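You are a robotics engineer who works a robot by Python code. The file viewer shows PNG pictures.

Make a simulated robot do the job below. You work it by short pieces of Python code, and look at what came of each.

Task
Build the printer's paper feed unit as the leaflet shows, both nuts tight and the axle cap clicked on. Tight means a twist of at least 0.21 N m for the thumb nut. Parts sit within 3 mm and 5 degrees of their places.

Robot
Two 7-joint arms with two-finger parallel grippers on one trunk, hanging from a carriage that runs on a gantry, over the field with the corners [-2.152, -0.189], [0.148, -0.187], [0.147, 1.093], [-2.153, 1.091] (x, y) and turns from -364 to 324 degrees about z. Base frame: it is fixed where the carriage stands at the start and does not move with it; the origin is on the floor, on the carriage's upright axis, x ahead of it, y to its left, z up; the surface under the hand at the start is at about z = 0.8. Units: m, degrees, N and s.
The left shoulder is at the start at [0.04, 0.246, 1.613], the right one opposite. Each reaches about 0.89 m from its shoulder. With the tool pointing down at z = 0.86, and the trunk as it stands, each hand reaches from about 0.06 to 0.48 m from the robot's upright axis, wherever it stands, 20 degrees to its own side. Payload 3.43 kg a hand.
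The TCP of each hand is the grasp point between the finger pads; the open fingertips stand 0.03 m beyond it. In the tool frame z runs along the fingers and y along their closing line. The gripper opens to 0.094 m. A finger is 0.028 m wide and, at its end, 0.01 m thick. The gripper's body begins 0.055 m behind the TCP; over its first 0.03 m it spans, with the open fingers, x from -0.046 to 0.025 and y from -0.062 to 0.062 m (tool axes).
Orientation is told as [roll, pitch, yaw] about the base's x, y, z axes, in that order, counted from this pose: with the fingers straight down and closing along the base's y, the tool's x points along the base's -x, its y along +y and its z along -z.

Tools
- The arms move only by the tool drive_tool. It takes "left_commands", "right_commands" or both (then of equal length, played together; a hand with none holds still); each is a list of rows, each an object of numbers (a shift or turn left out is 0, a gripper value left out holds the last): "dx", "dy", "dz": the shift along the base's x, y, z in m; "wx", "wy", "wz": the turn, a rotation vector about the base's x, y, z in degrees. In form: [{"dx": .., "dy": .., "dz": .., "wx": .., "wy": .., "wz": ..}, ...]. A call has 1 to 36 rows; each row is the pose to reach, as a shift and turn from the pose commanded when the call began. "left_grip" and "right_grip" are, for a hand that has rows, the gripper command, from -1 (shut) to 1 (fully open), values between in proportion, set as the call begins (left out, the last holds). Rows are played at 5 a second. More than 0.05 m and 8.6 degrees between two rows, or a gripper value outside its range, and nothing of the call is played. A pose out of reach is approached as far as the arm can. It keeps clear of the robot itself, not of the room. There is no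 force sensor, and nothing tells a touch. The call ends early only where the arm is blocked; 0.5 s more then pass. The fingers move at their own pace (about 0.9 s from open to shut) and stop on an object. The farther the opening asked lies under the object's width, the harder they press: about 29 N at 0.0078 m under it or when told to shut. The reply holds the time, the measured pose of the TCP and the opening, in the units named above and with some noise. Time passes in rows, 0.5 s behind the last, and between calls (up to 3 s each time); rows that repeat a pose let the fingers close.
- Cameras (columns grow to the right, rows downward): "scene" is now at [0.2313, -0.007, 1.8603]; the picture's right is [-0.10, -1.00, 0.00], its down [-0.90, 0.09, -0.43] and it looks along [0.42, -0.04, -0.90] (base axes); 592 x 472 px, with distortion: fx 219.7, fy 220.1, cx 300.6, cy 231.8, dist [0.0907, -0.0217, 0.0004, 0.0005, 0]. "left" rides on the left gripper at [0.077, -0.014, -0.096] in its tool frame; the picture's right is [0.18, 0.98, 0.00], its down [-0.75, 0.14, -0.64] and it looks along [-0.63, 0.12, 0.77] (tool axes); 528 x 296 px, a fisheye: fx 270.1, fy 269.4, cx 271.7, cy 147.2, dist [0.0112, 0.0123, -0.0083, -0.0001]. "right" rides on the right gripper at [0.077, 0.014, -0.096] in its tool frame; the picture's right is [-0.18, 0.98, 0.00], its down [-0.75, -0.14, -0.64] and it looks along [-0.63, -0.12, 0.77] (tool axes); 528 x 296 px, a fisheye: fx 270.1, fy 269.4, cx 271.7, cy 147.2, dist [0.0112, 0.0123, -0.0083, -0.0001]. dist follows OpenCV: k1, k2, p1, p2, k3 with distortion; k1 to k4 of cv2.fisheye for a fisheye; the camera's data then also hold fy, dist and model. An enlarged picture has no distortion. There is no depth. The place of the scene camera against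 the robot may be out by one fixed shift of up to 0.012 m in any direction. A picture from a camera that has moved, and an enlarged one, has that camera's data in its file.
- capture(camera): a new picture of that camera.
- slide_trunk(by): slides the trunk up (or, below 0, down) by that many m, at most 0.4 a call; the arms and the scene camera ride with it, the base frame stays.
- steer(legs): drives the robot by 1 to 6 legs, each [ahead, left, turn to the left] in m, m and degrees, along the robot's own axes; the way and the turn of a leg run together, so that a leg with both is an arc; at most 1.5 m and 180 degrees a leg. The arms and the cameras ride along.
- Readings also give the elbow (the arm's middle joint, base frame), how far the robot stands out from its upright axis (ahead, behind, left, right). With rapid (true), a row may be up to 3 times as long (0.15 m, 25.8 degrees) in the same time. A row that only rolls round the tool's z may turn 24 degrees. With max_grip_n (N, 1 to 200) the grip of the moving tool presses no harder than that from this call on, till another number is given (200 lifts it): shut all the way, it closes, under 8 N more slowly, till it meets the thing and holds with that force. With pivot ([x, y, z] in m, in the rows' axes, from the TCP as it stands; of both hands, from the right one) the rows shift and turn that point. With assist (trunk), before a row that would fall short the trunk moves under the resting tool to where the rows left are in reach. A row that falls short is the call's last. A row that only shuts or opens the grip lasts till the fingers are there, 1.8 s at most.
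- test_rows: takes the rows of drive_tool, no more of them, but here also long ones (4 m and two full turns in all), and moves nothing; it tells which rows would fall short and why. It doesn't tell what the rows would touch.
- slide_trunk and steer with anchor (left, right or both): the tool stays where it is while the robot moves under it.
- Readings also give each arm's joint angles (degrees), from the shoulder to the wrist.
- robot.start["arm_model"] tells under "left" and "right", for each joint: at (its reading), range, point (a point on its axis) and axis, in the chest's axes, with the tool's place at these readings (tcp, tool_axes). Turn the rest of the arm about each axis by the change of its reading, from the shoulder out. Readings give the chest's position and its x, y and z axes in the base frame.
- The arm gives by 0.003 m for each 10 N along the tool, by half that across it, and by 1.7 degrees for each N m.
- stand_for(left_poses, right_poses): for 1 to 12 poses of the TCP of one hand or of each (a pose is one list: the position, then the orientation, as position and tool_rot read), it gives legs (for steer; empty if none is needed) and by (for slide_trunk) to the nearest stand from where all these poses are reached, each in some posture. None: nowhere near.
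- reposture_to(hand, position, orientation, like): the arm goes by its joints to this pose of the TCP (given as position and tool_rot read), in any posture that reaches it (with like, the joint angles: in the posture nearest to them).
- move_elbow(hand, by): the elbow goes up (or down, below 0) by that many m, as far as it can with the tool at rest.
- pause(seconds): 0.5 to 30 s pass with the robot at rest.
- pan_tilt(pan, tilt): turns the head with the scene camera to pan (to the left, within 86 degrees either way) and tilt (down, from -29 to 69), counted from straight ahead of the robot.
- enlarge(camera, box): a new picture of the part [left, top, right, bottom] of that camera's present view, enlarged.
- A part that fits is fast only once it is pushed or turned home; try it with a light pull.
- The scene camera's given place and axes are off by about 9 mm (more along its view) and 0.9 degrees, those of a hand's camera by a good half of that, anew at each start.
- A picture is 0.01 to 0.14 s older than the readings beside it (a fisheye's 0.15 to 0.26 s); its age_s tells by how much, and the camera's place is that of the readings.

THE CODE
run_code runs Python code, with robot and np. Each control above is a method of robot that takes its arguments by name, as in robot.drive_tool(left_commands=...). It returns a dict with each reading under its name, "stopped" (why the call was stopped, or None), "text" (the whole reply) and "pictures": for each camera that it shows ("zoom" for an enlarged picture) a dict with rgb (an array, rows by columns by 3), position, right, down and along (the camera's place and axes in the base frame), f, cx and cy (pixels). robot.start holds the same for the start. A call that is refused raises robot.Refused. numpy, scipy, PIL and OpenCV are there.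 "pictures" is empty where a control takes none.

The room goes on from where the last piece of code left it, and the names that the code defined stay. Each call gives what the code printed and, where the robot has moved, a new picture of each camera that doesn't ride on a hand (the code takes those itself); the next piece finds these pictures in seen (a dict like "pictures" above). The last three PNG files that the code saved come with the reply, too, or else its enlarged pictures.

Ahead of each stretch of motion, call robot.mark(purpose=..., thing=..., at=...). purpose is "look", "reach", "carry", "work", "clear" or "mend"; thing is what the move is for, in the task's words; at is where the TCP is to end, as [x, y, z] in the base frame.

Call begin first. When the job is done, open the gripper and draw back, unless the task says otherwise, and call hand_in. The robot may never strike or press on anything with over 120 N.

Request:
begin()

```text
The code runs in /workdir/runs/start0.
time: 0.0
left_position: [0.5112, 0.14, 1.1682]
left_tool_rot: [0.0, -0.1, 0.0]
left_gripper_width: 0.0936
left_joint angles: [16.0, -3.5, -12.3, 88.3, 0.3, -104.7, 12.4]
left_elbow: [0.1609, 0.2199, 1.2974]
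right_position: [0.5518, -0.2815, 1.1231]
right_tool_rot: [0.0, -0.1, 0.0]
right_gripper_width: 0.0941
right_joint angles: [21.0, 1.4, 3.8, 74.9, -0.5, -95.8, -3.6]
right_elbow: [0.1932, -0.2589, 1.3077]
trunk travel left (down, up): [-0.766, 0.015]
robot x, y, heading: [-0.0002, 0.0033, -0.1]
stands out: [0.598, 0.094, 0.307, 0.344]
chest position: [-0.0004, 0.0007, 1.6126]
chest axes: [[1.0, 0.0, 0.0], [0.0, 1.0, 0.0], [0.0, 0.0, 1.0]]
head pan, tilt: [-5.6, 64.8]
at 0 s; pictures: scene
```

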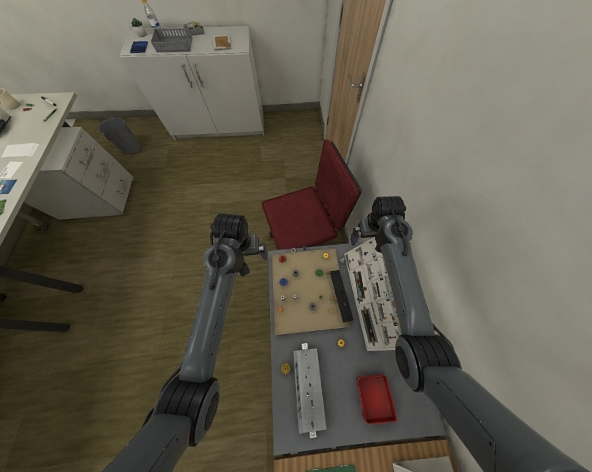

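```python
from PIL import Image
import cv2
def save(p,name,scale=1):
    im=Image.fromarray(np.asarray(p['rgb']).astype(np.uint8))
    if scale!=1: im=im.resize((int(im.width*scale),int(im.height*scale)),Image.LANCZOS)
    im.save(name)
def info(p): return {k:(np.round(v,4).tolist() if not isinstance(v,(str,type(None))) else v) for k,v in p.items() if k!='rgb'}
print(robot.start.keys()); print(robot.start['arm_model'])
for i,b in enumerate([[335,230,415,360],[265,240,360,340],[265,330,410,450]]):
    r=robot.enlarge(camera='scene',box=b)
    p=r['pictures']['zoom']; print(p['rgb'].shape,info(p)); save(p,f'z{i}.png')
```

```text
dict_keys(['stopped', 'text', 'time', 'left_position', 'left_tool_rot', 'left_gripper_width', 'left_joint angles', 'left_elbow', 'right_position', 'right_tool_rot', 'right_gripper_width', 'right_joint angles', 'right_elbow', 'trunk travel left (down, up)', 'robot x, y, heading', 'stands out', 'chest position', 'chest axes', 'head pan, tilt', 'pictures', 'arm_model'])
{'left': {'at': [15.96, -3.48, -12.25, 88.34, 0.29, -104.67, 12.45], 'range': [[-66.0, 170.0], [-23.0, 147.0], [-147.0, 147.0], [2.0, 144.0], [-84.0, 84.0], [-115.0, 115.0], [-172.0, 172.0]], 'point': [[0.04, 0.1732, 0.0], [0.04, 0.2462, 0.0], [0.0679, 0.24, -0.0975], [0.1623, 0.219, -0.3163], [0.4371, 0.1568, -0.2749], [0.5109, 0.1405, -0.2551], [0.5109, 0.1405, -0.3101]], 'axis': [[0.0, -1.0, 0.0], [0.9614, 0.0, 0.275], [-0.2745, 0.0607, 0.9597], [-0.2204, -0.9754, -0.0013], [-0.2472, 0.0546, 0.9674], [-0.2156, -0.9765, 0.0], [0.0001, 0.0, 1.0]], 'slides': [False, False, False, False, False, False, False], 'tcp': [0.5109, 0.1405, -0.4451], 'tool_axes': [[-1.0, 0.0001, 0.0001], [0.0001, 1.0, 0.0], [-0.0001, 0.0, -1.0]]}, 'right': {'at': [20.95, 1.41, 3.82, 74.85, -0.48, -95.85, -3.6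], 'range': [[-66.0, 170.0], [-23.0, 147.0], [-147.0, 147.0], [2.0, 144.0], [-84.0, 84.0], [-115.0, 115.0], [-172.0, 172.0]], 'point': [[0.04, -0.1732, 0.0], [0.04, -0.2462, 0.0], [0.0763, -0.2487, -0.0949], [0.1902, -0.2566, -0.3051], [0.4743, -0.2769, -0.3074], [0.5519, -0.2817, -0.2994], [0.5519, -0.2817, -0.3544]], 'axis': [[0.0, -1.0, 0.0], [-0.9339, 0.0, -0.3576], [0.3574, -0.0247, -0.9336], [-0.0711, -0.9975, -0.0008], [0.1017, -0.0064, -0.9948], [-0.0628, -0.998, 0.0], [0.0, 0.0, -1.0]], 'slides': [False, False, False, False, False, False, False], 'tcp': [0.5519, -0.2817, -0.4894], 'tool_axes': [[-1.0, 0.0, 0.0], [0.0, 1.0, 0.0], [0.0, 0.0, -1.0]]}}
(476, 592, 3) {'position': [0.2313, -0.007, 1.8603], 'right': [-0.0979, -0.9952, 0.0], 'down': [-0.9001, 0.0886, -0.4265], 'along': [0.4244, -0.0418, -0.9045], 'f': 829.5, 'cx': 21.7, 'cy': 6.7, 'age_s': 0.035}
(476, 592, 3) {'position': [0.2313, -0.007, 1.8603], 'right': [-0.0979, -0.9952, 0.0], 'down': [-0.9001, 0.0886, -0.4265], 'along': [0.4244, -0.0418, -0.9045], 'f': 1071.2, 'cx': 238.7, 'cy': -39.7, 'age_s': 0.035}
(476, 592, 3) {'position': [0.2313, -0.007, 1.8603], 'right': [-0.0979, -0.9952, 0.0], 'down': [-0.9001, 0.0886, -0.4265], 'along': [0.4244, -0.0418, -0.9045], 'f': 925.0, 'cx': 147.2, 'cy': -392.1, 'age_s': 0.035}
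at 0 s; pictures: z0.png, z1.png, z2.png
```

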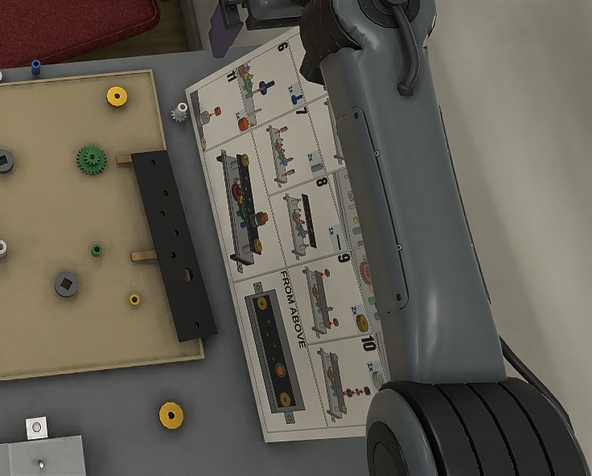

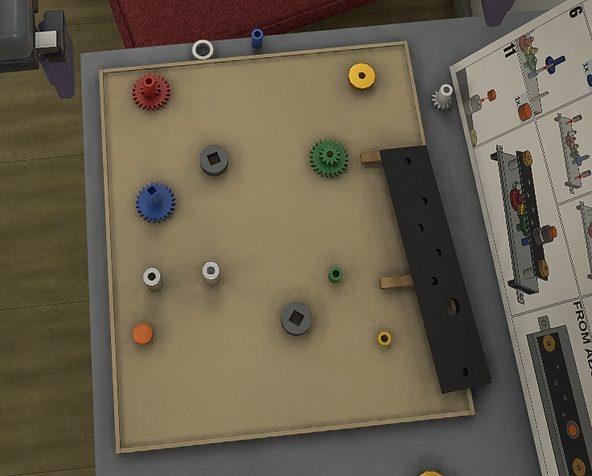

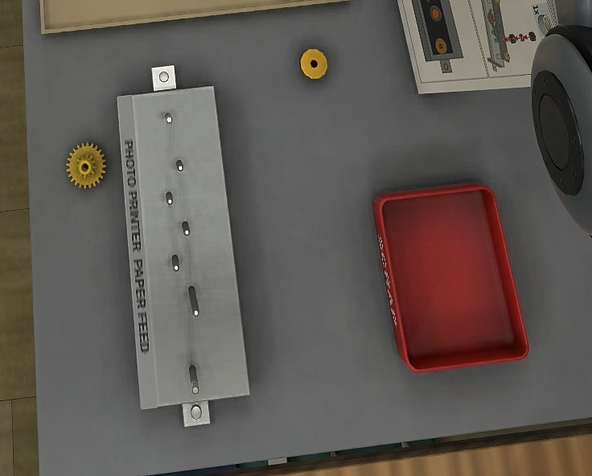

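```python
for c in ['left','right']:
    r=robot.capture(camera=c); p=r['pictures'][c]; print(info(p)); save(p,f'{c}.png',2)
print(r['text'])
```

```text
{'position': [0.4337, 0.1256, 1.263], 'right': [-0.1826, 0.9832, 0.0011], 'down': [0.7547, 0.1395, 0.6411], 'along': [0.6301, 0.118, -0.7674], 'f': 270.1, 'cx': 271.7, 'cy': 147.2, 'fy': 269.4, 'dist': [0.0112, 0.0123, -0.0083, -0.0001], 'model': 'fisheye', 'age_s': 0.228}
{'position': [0.4741, -0.267, 1.2203], 'right': [0.1836, 0.983, 0.0], 'down': [0.7532, -0.1406, 0.6425], 'along': [0.6316, -0.1179, -0.7663], 'f': 270.1, 'cx': 271.7, 'cy': 147.2, 'fy': 269.4, 'dist': [0.0112, 0.0123, -0.0083, -0.0001], 'model': 'fisheye', 'age_s': 0.231}
taken
at 0 s; pictures: left.png, right.png
```

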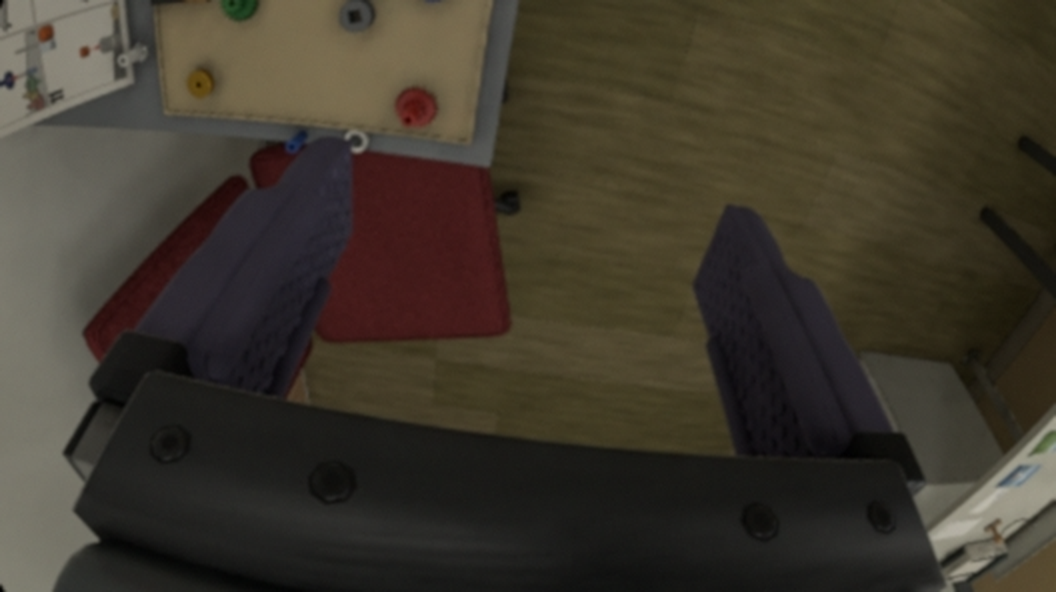

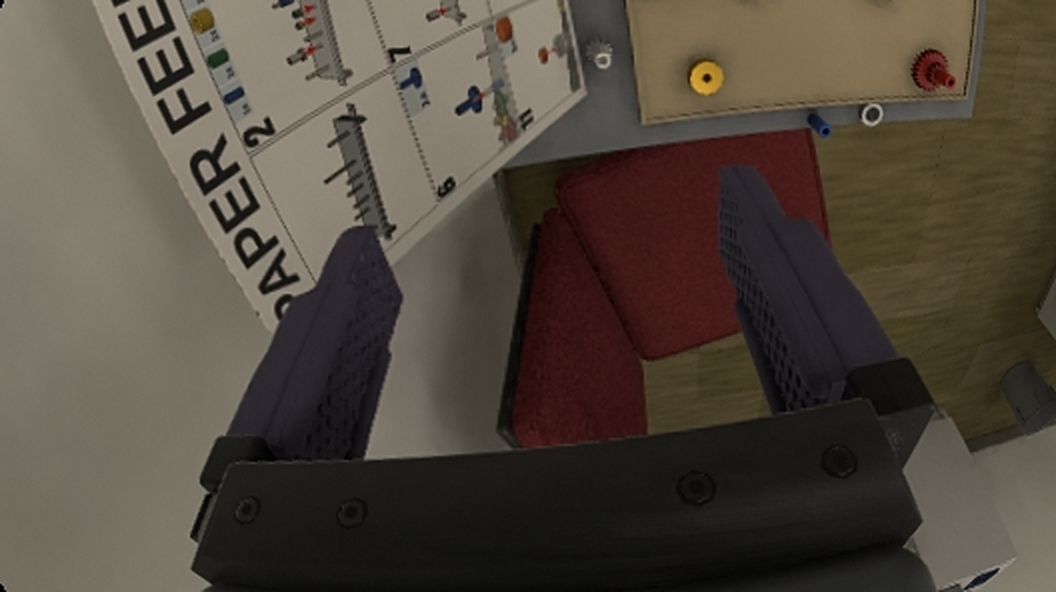

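```python
def zoom(cam,box,name=None,rot=0,scale=1):
    r=robot.enlarge(camera=cam,box=box); p=r['pictures']['zoom']
    if name:
        im=Image.fromarray(np.asarray(p['rgb']).astype(np.uint8))
        if rot: im=im.rotate(rot,expand=True,resample=Image.BICUBIC)
        if scale!=1: im=im.resize((int(im.width*scale),int(im.height*scale)),Image.LANCZOS)
        im.save(name)
    return p
zoom('scene',[335,232,415,296],'z0.png',rot=90,scale=2)
zoom('scene',[340,290,420,354],'z1.png',rot=90,scale=2)
p=zoom('right',[60,0,300,135],'z2.png',rot=-90,scale=2);print(info(p))
```

```text
{'position': [0.4741, -0.267, 1.2203], 'right': [0.1836, 0.983, 0.0], 'down': [0.7532, -0.1406, 0.6425], 'along': [0.6316, -0.1179, -0.7663], 'f': 423.8, 'cx': 478.3, 'cy': 440.2, 'age_s': 0.231}
at 0 s; pictures: z0.png, z1.png, z2.png
```

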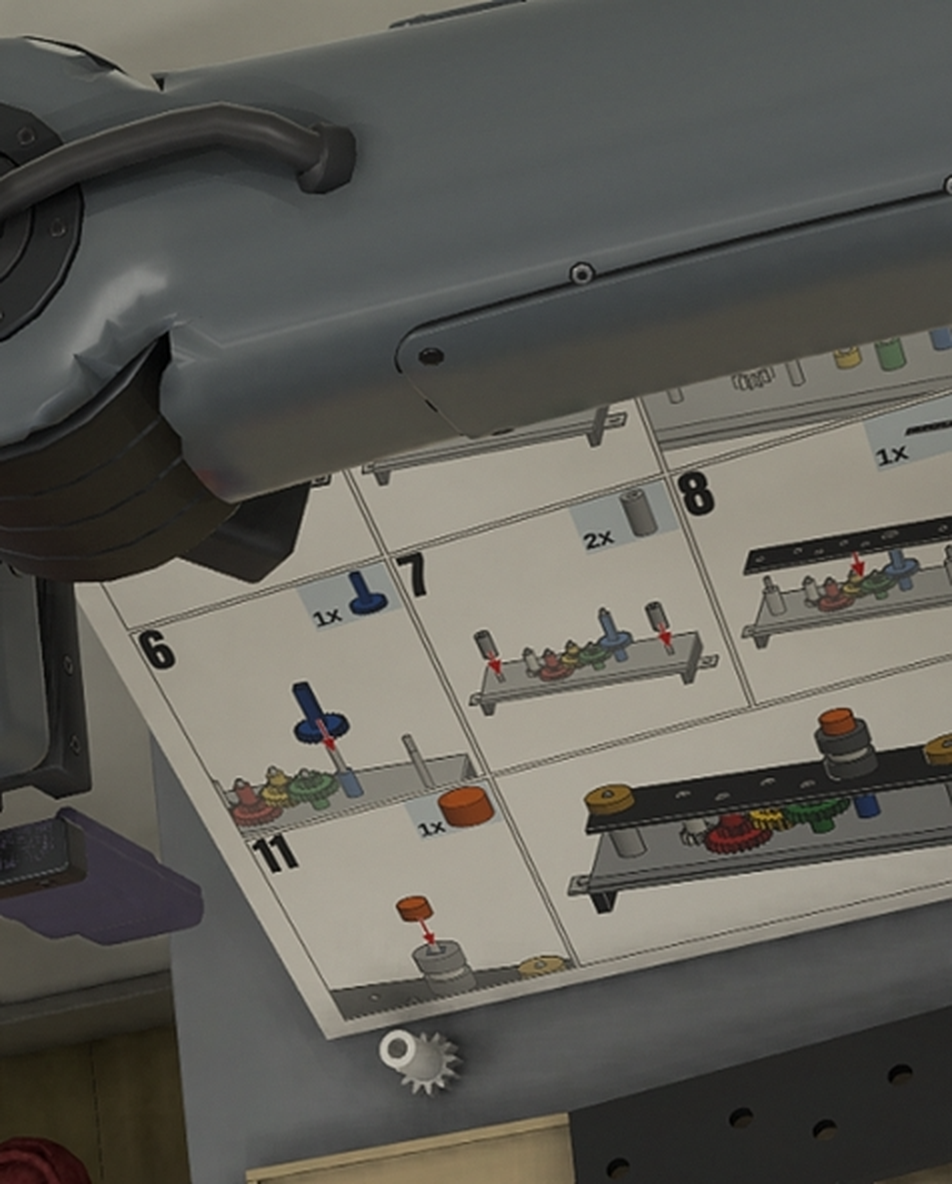

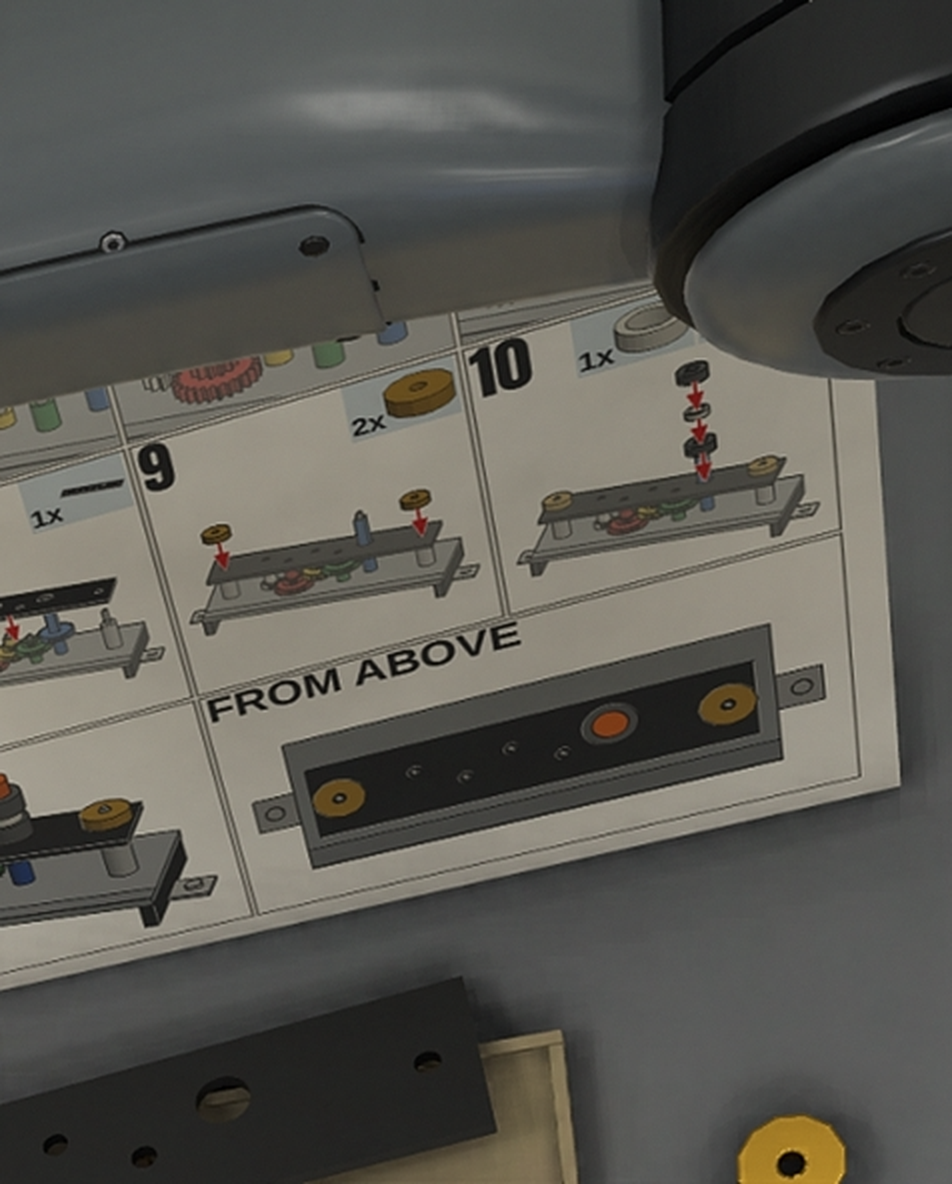

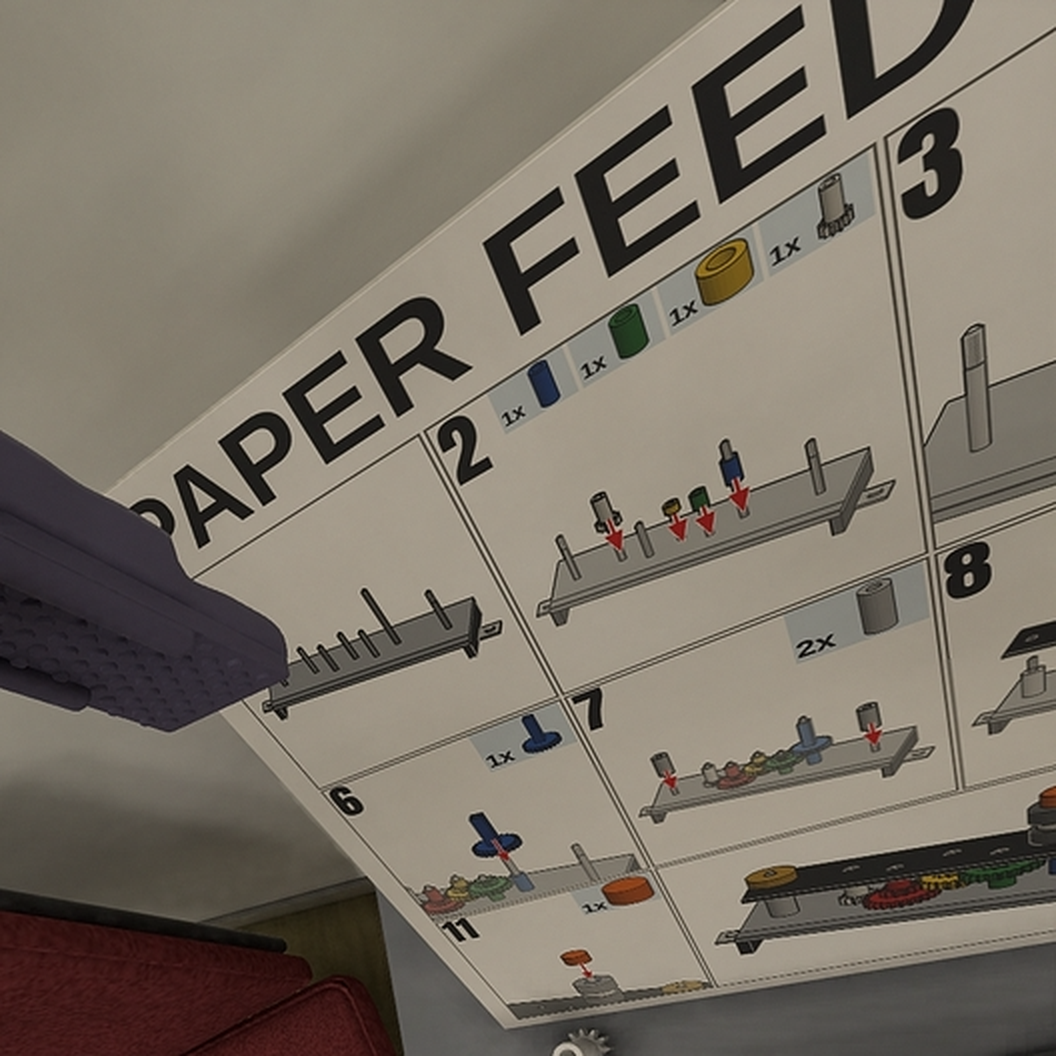

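```python
zoom('right',[85,0,185,70],'z0.png',rot=-90,scale=2)
zoom('scene',[265,240,315,300],'z1.png',scale=2)
zoom('scene',[305,240,360,300],'z2.png',scale=2)
```

```text
at 0 s; pictures: z0.png, z1.png, z2.png
```

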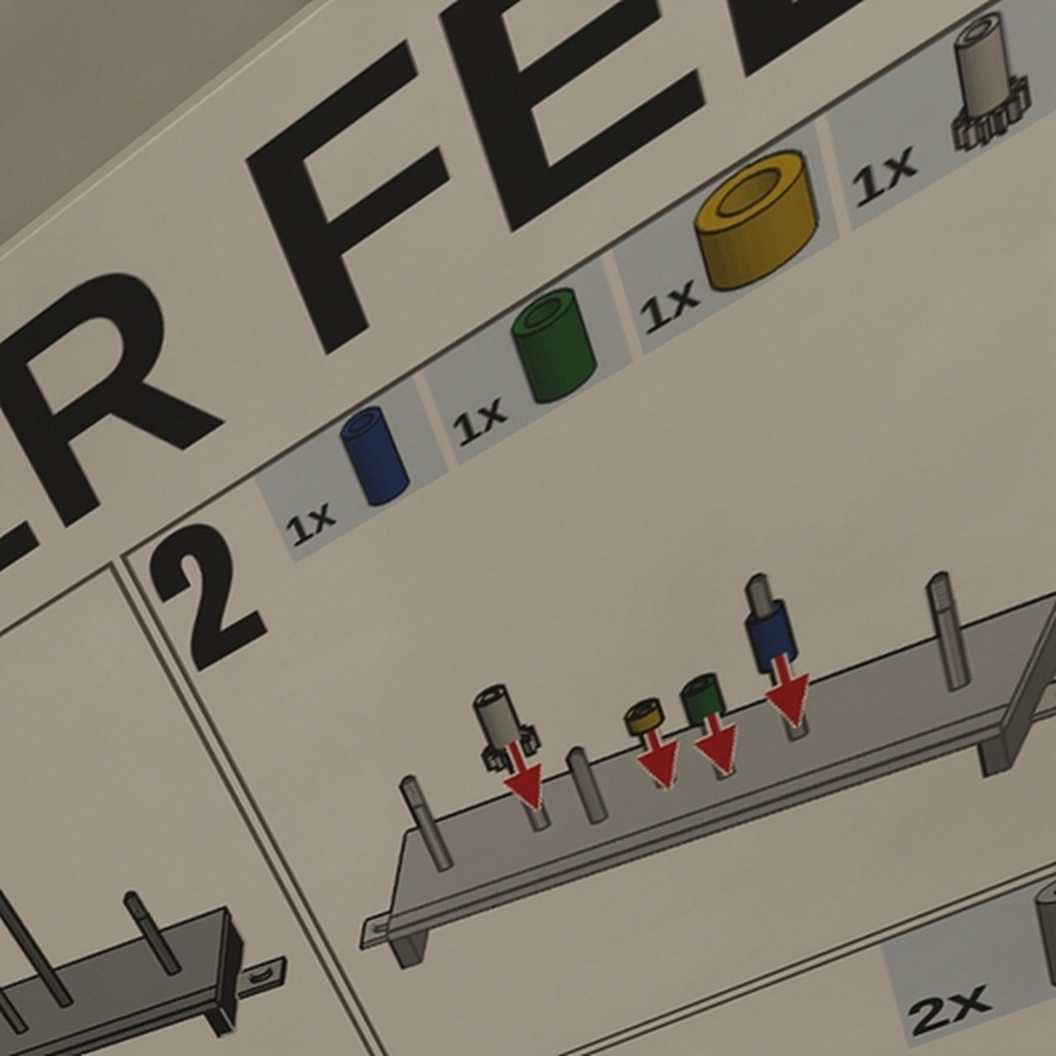

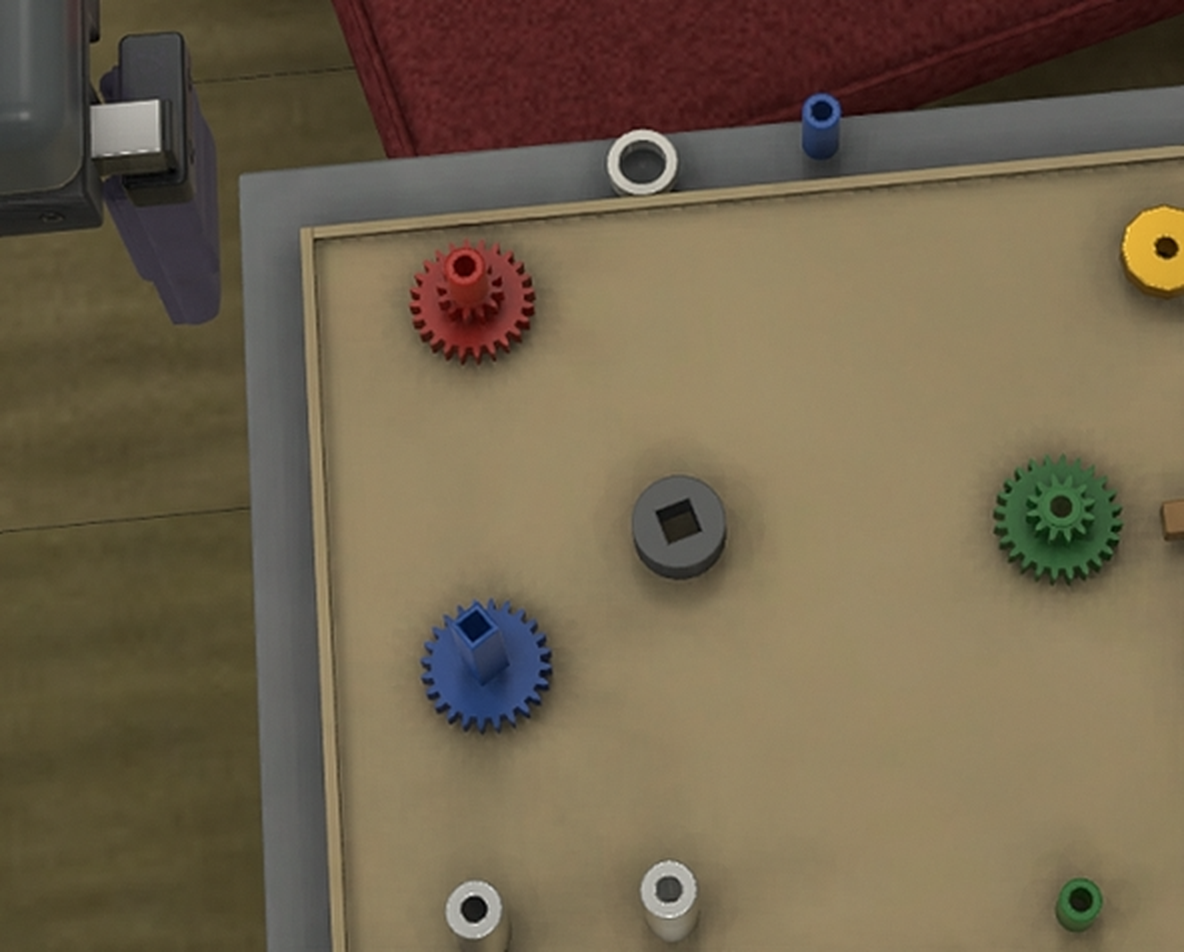

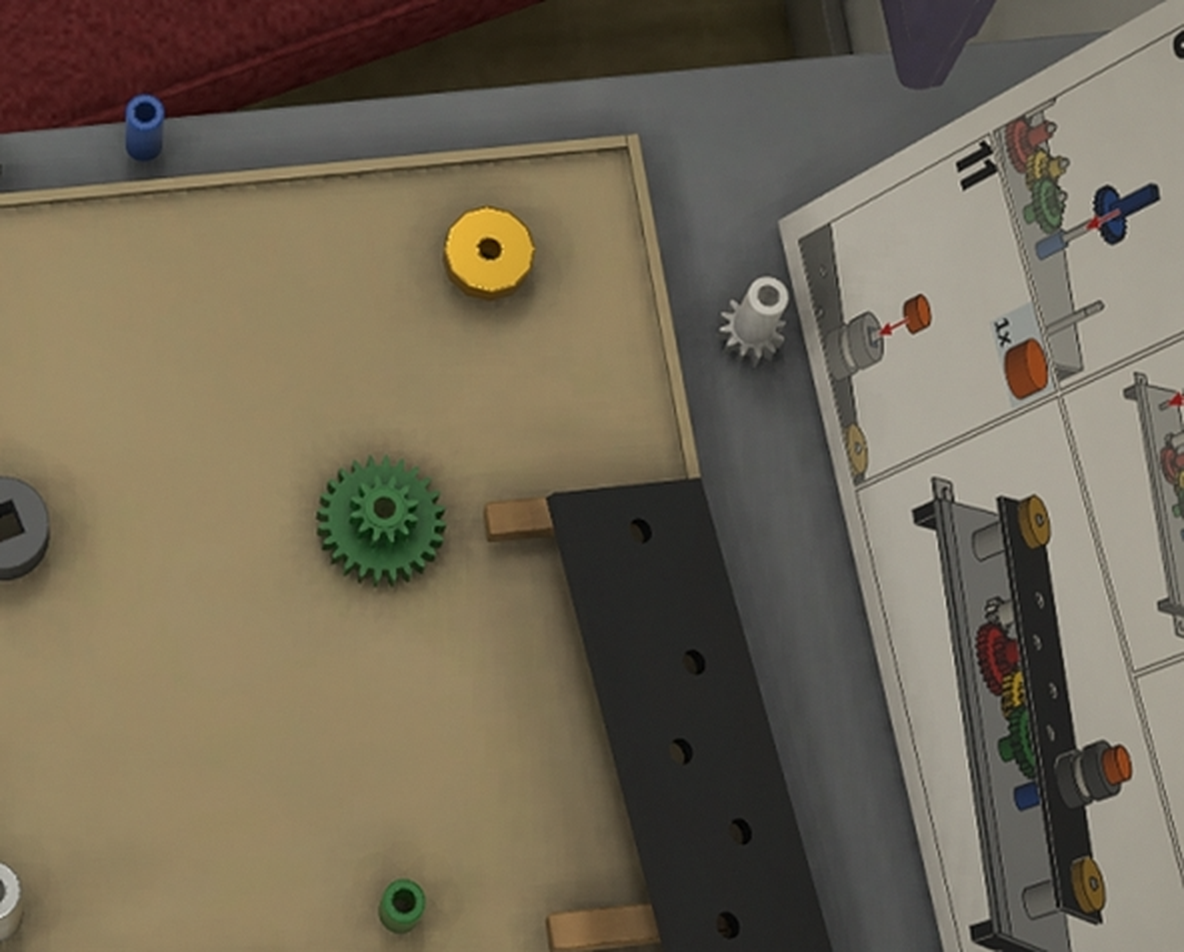

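```python
Z={}
Z['a']=zoom('scene',[272,285,332,335],'z0.png',scale=2)
Z['b']=zoom('scene',[275,335,345,392],'z1.png',scale=2)
Z['c']=zoom('scene',[280,385,350,442],'z2.png',scale=2)
for k in Z: print(info(Z[k]))
```

```text
{'position': [0.2313, -0.007, 1.8603], 'right': [-0.0979, -0.9952, 0.0], 'down': [-0.9001, 0.0886, -0.4265], 'along': [0.4244, -0.0418, -0.9045], 'f': 2164.3, 'cx': 282.1, 'cy': -519.6, 'age_s': 0.035}
{'position': [0.2313, -0.007, 1.8603], 'right': [-0.0979, -0.9952, 0.0], 'down': [-0.9001, 0.0886, -0.4265], 'along': [0.4244, -0.0418, -0.9045], 'f': 1898.1, 'cx': 216.9, 'cy': -861.5, 'age_s': 0.035}
{'position': [0.2313, -0.007, 1.8603], 'right': [-0.0979, -0.9952, 0.0], 'down': [-0.9001, 0.0886, -0.4265], 'along': [0.4244, -0.0418, -0.9045], 'f': 1932.3, 'cx': 174.8, 'cy': -1278.4, 'age_s': 0.035}
at 0 s; pictures: z0.png, z1.png, z2.png
```

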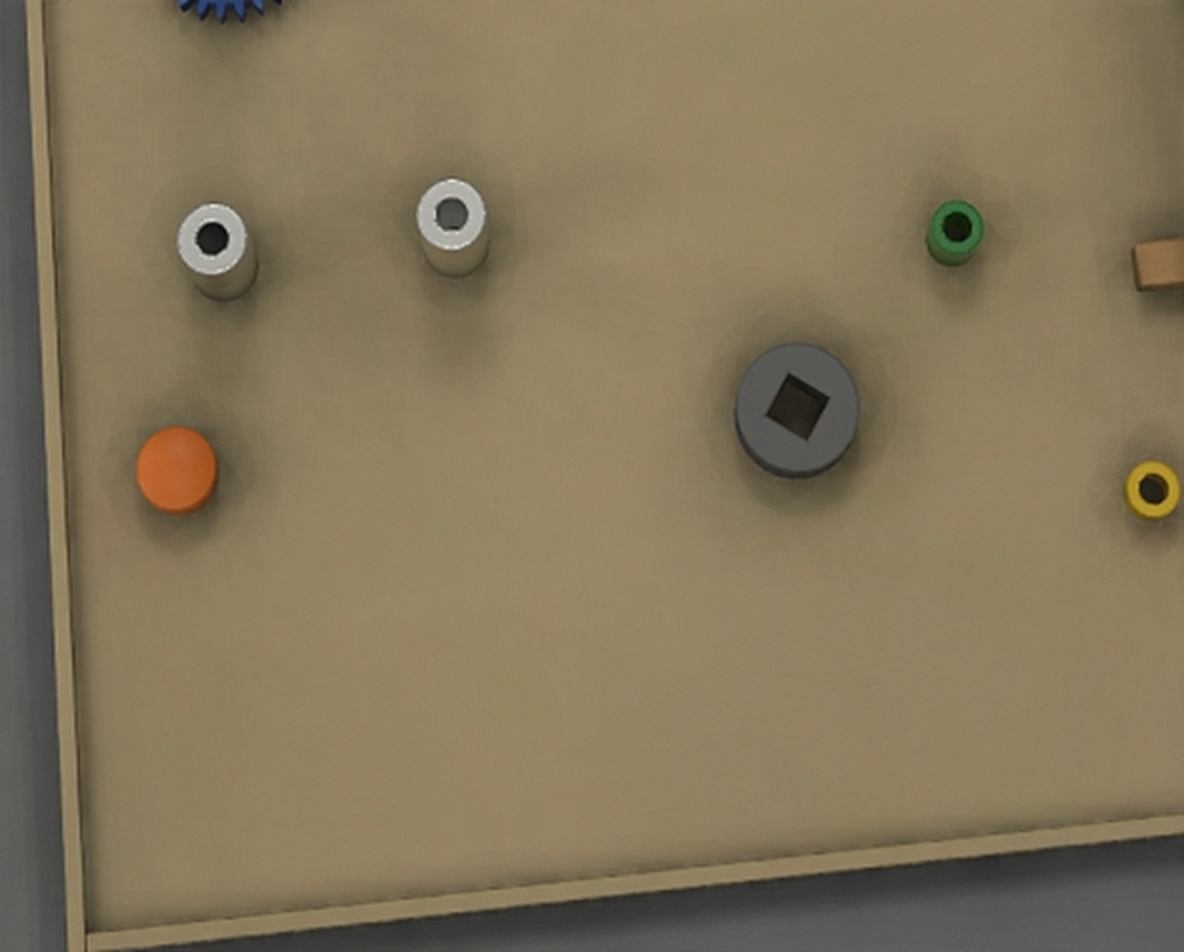

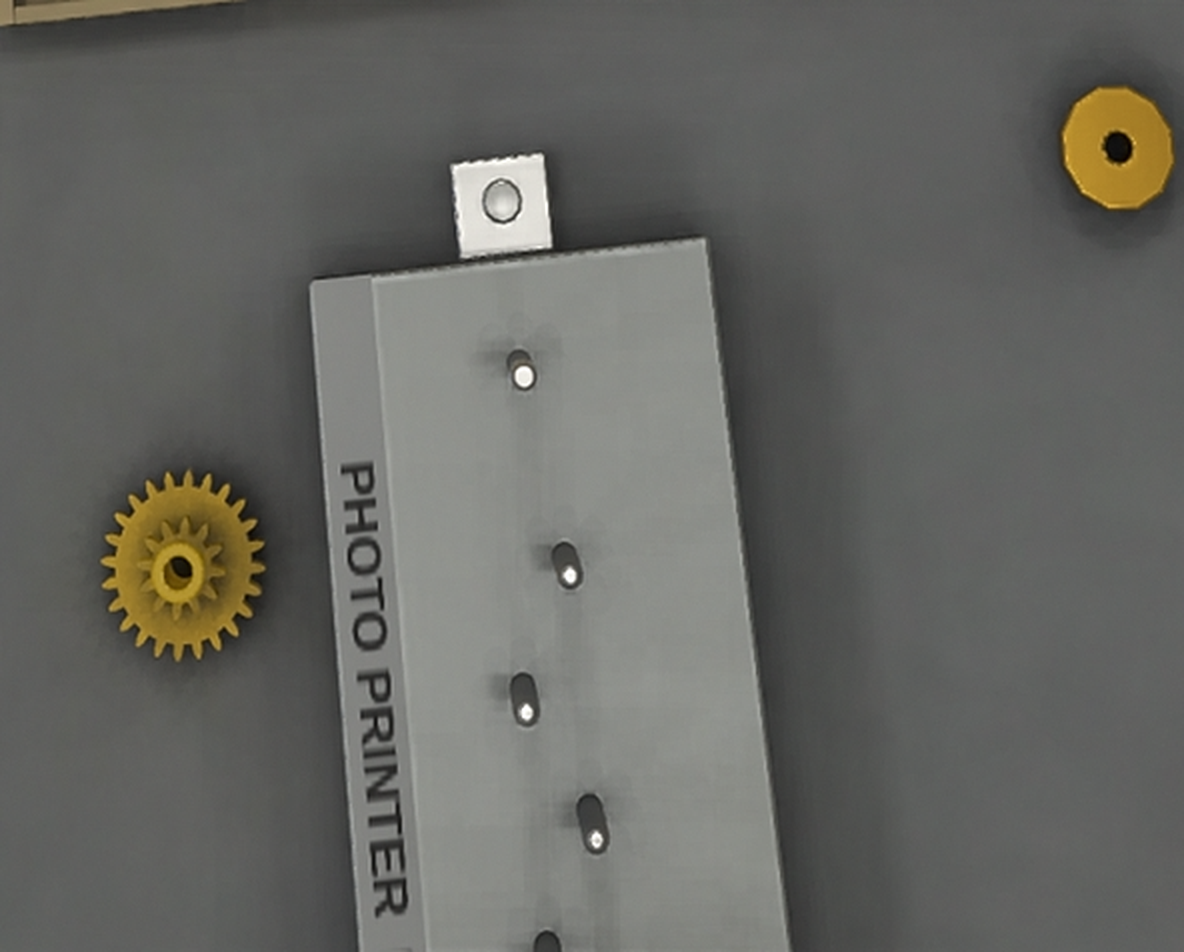

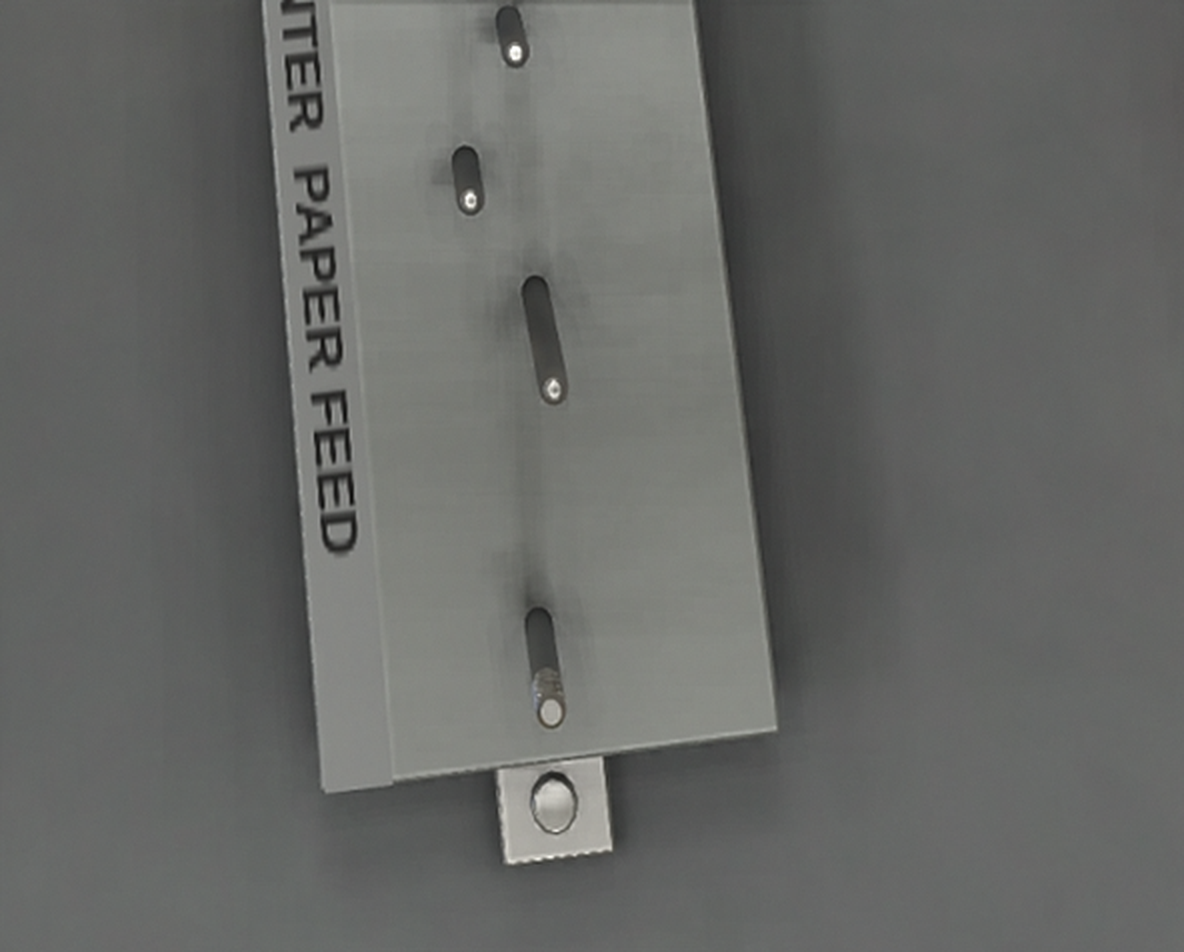

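```python
def ray(p,u,v):
    f=p['f']; 
    if p.get('model')=='fisheye':
        K=np.array([[f,0,p['cx']],[0,p['fy'],p['cy']],[0,0,1.]])
        x,y=cv2.fisheye.undistortPoints(np.array([[[u,v]]],float),K,np.array(p['dist'],float))[0,0]
    elif 'dist' in p and p['dist'] is not None:
        K=np.array([[f,0,p['cx']],[0,p.get('fy',f),p['cy']],[0,0,1.]])
        x,y=cv2.undistortPoints(np.array([[[u,v]]],float),K,np.array(p['dist'],float))[0,0]
    else: x,y=(u-p['cx'])/f,(v-p['cy'])/f
    d=x*np.array(p['right'])+y*np.array(p['down'])+np.array(p['along'])
    return np.array(p['position'],float),d/np.linalg.norm(d)
def onz(p,u,v,z):
    o,d=ray(p,u,v); return o+d*(z-o[2])/d[2]
def proj(p,X):
    X=np.atleast_2d(X)-np.array(p['position'])
    c=np.stack([X@np.array(p['right']),X@np.array(p['down']),X@np.array(p['along'])],-1)
    f=p['f']
    if p.get('model')=='fisheye':
        K=np.array([[f,0,p['cx']],[0,p['fy'],p['cy']],[0,0,1.]])
        return cv2.fisheye.projectPoints(c.reshape(-1,1,3),np.zeros(3),np.zeros(3),K,np.array(p['dist'],float))[0].reshape(-1,2)
    if 'dist' in p and p['dist'] is not None:
        K=np.array([[f,0,p['cx']],[0,p.get('fy',f),p['cy']],[0,0,1.]])
        return cv2.projectPoints(c.reshape(-1,1,3),np.zeros(3),np.zeros(3),K,np.array(p['dist'],float))[0].reshape(-1,2)
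    return np.stack([c[:,0]/c[:,2]*f+p['cx'],c[:,1]/c[:,2]*f+p['cy']],-1)
def tri(obs):
    A=np.zeros((3,3));b=np.zeros(3);rs=[]
    for p,u,v in obs:
        o,d=ray(p,u,v);M=np.eye(3)-np.outer(d,d);A+=M;b+=M@o;rs.append((o,M))
    X=np.linalg.solve(A,b); return X,[np.linalg.norm(M@(X-o)) for o,M in rs]
np.set_printoptions(precision=4,suppress=True,linewidth=160)
Z['d']=zoom('scene',[265,240,315,300]);Z['e']=zoom('scene',[305,240,360,300])
h=lambda u,v:(u/2-.25,v/2-.25)
for n,k,u,v,z in [('so1','a',212,238,.83),('so2','a',451,213,.83),('cap','a',177,467,.81),('gsl','a',957,228,.815),('ysl','a',1153,488,.81),('rol1','a',797,405,.815),
 ('ygear','b',180,572,.82),('nut1','b',1117,147,.81),('s1','b',523,376,.87),('p1','b',570,575,.86),('p2','b',526,712,.86),('p3','b',596,839,.86),('p4','c',470,200,.86),('p5','c',553,389,.90),('s2','c',551,712,.87),
 ('red','d',465,265,.83),('blue','d',476,625,.85),('ring','d',642,160,.81),('bsl','d',821,111,.82),('rol2','d',679,521,.815),('green','e',384,508,.82),('nut2','e',489,248,.81),('pinion','e',768,295,.83),('corner','d',240,176,.8),('leafcorner','e',780,220,.8)]:
    print(n,onz(Z[k],*h(u,v),z))
pr=robot.capture(camera='right')['pictures']['right'];pl=robot.capture(camera='left')['pictures']['left']
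print(tri([(Z['e'],*h(489,248)),(pr,*h(707,77)),(pl,*h(199,84))]))
print(tri([(Z['d'],*h(642,160)),(pr,*h(871,115)),(pl,*h(356,141))]))
```

```text
so1 [0.3982 0.0584 0.83  ]
so2 [0.3984 0.003  0.83  ]
cap [0.3511 0.071  0.81  ]
gsl [ 0.3858 -0.1147  0.815 ]
ysl [ 0.3245 -0.1522  0.81  ]
rol1 [ 0.3501 -0.0726  0.815 ]
ygear [0.1301 0.0632 0.82  ]
nut1 [ 0.1969 -0.1739  0.81  ]
s1 [ 0.1658 -0.021   0.87  ]
p1 [ 0.1247 -0.0274  0.86  ]
p2 [ 0.0995 -0.0147  0.86  ]
p3 [ 0.0743 -0.0275  0.86  ]
p4 [ 0.0487 -0.0148  0.86  ]
p5 [ 0.023  -0.0277  0.9   ]
s2 [-0.0363 -0.0216  0.87  ]
red [0.59   0.0491 0.83  ]
blue [0.4742 0.0516 0.85  ]
ring [ 0.6263 -0.0078  0.81  ]
bsl [ 0.6334 -0.0653  0.82  ]
rol2 [ 0.508  -0.0092  0.815 ]
green [ 0.4997 -0.1239  0.82  ]
nut2 [ 0.5814 -0.1689  0.81  ]
pinion [ 0.5514 -0.2485  0.83  ]
corner [0.6372 0.1203 0.8   ]
leafcorner [ 0.5849 -0.2638  0.8   ]
(array([ 0.5959, -0.167 ,  0.8242]), [np.float64(0.018322182664226423), np.float64(0.01327480742087782), np.float64(0.005082248032417683)])
(array([ 0.6459, -0.0099,  0.812 ]), [np.float64(0.019141827102968304), np.float64(0.01337390925429253), np.float64(0.005894957574647337)])
at 0 s; pictures: 016_zoom.png, 017_zoom.png
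```

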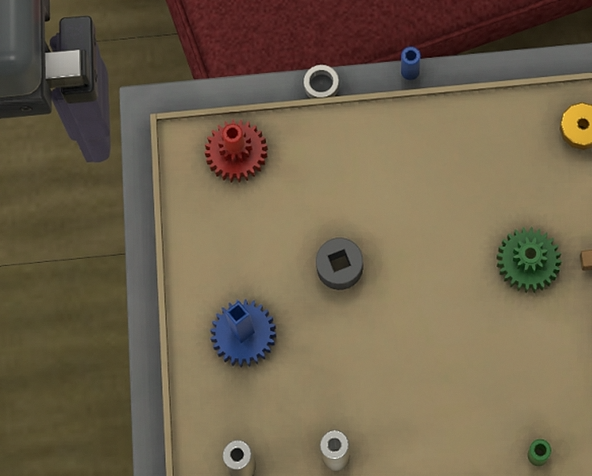

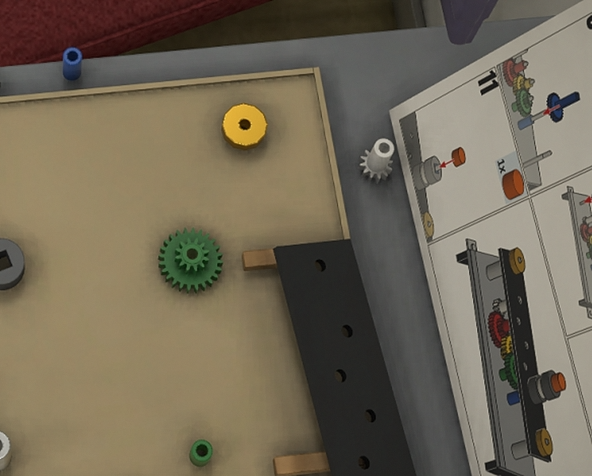

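```python
A,_=tri([(Z['e'],*h(1182,45)),(pr,*h(446,186))]);B,_2=tri([(Z['e'],*h(975,165)),(pr,*h(526,120))]);C,_3=tri([(Z['e'],*h(780,220)),(pr,*h(585,93))])
print(A,B,C,_,_2,_3)
# leaflet plane
n=np.cross(A-C,[1,0,0]);n/=np.linalg.norm(n);print(n)
for uv in [(272,327),(93,0)]:
    o,d=ray(pr,*h(*uv));print(o+d*((C-o)@n)/(d@n))
ps=robot.start['pictures']['scene'];print(info(ps))
for uv in [(367,351),(399,350),(274,457),(447,437),(310,468),(400,463)]: print(uv,onz(ps,*uv,.8))
P=[[.55,-.25,.84,0,0,-150],[.635,-.065,.84,0,0,-180],[.59,.05,.84,0,0,-180],[-.036,-.02,.89,0,0,-180],[.166,-.02,.87,0,0,-180],[.02,-.03,1.0,0,0,-180]]
print(robot.stand_for(left_poses=P)['text'])
zoom('scene',[260,400,470,472],'z0.png',scale=2)
```

```text
[ 0.5086 -0.2847  1.1388] [ 0.57   -0.2954  0.9246] [ 0.5942 -0.2603  0.822 ] [np.float64(0.0077557741678938585), np.float64(0.007755774167893878)] [np.float64(0.015222085822219865), np.float64(0.015222085822220071)] [np.float64(0.015799746182180337), np.float64(0.01579974618218036)]
[-0.      0.997   0.0769]
[ 0.4934 -0.2892  1.1962]
[ 0.4702 -0.2892  1.197 ]
{'position': [0.2313, -0.007, 1.8603], 'right': [-0.0979, -0.9952, 0.0], 'down': [-0.9001, 0.0886, -0.4265], 'along': [0.4244, -0.0418, -0.9045], 'f': 219.7, 'cx': 300.6, 'cy': 231.8, 'fy': 220.1, 'dist': [0.0907, -0.0217, 0.0004, 0.0005, 0.0], 'model': 'radial', 'age_s': 0.035}
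(367, 351) [ 0.1588 -0.2766  0.8   ]
(399, 350) [ 0.1525 -0.4078  0.8   ]
(274, 457) [-0.114   0.1194  0.8   ]
(447, 437) [-0.1146 -0.4904  0.8   ]
(310, 468) [-0.1522 -0.0009  0.8   ]
(400, 463) [-0.1662 -0.3067  0.8   ]
legs: [[0.1475, -0.1843, 0.0]]
by: -0.2
at 0 s; pictures: scene, z0.png
```

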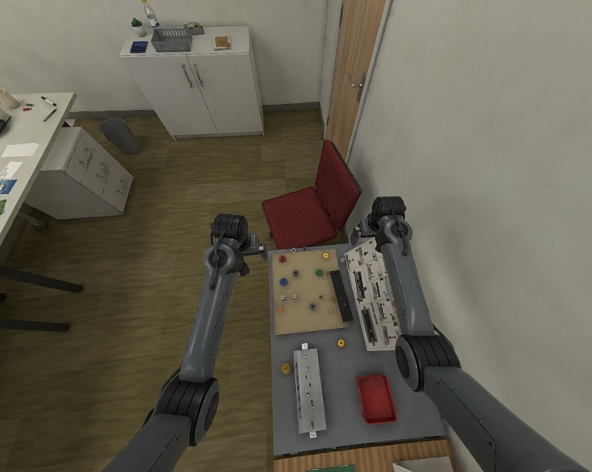

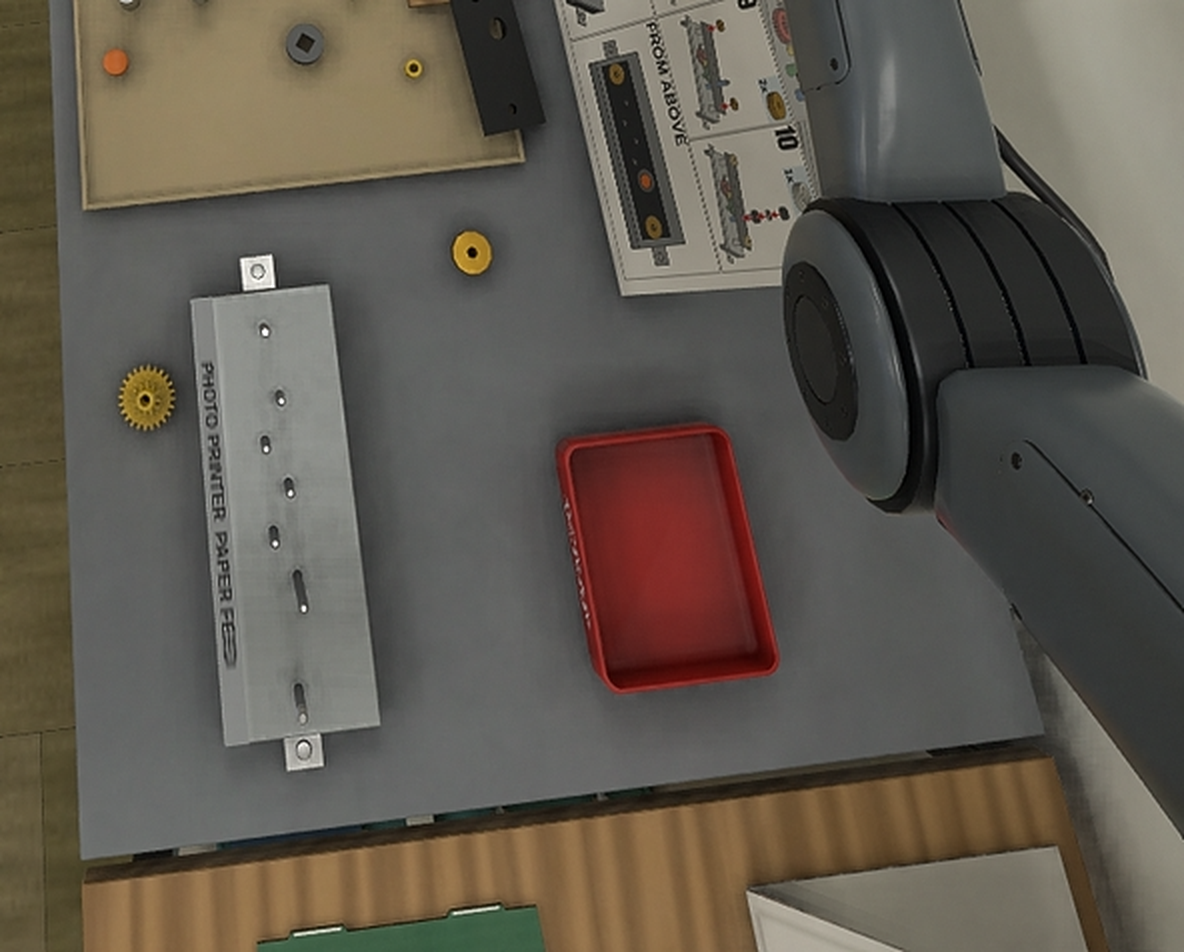

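```python
def onx(p,u,v,x):
    o,d=ray(p,u,v); return o+d*(x-o[0])/d[0]
print(onz(pr,*h(585,93),.8), onz(pl,*h(135,86),.8))
x0=onz(pr,*h(585,93),.8)[0]
for uv in [(585,93),(500,170),(400,250),(272,327)]: print(onx(pr,*h(*uv),x0))
for uv in [(780,220),(1184,0)]: print(onx(Z['e'],*h(*uv),.585))
for uv in [(135,86),(0,137)]: print(onx(pl,*h(*uv),onz(pl,*h(135,86),.8)[0]))
```

```text
[ 0.6185 -0.2604  0.8   ] [ 0.6143 -0.2682  0.8   ]
[ 0.6185 -0.2604  0.8   ]
[ 0.6185 -0.3217  0.9179]
[ 0.6185 -0.3716  0.991 ]
[ 0.6185 -0.433   1.0399]
[ 0.585  -0.2639  0.7997]
[ 0.585  -0.3491  0.958 ]
[ 0.6143 -0.2682  0.8   ]
[ 0.6143 -0.3579  0.9246]
at 0 s; pictures: none, as the robot has not moved
```

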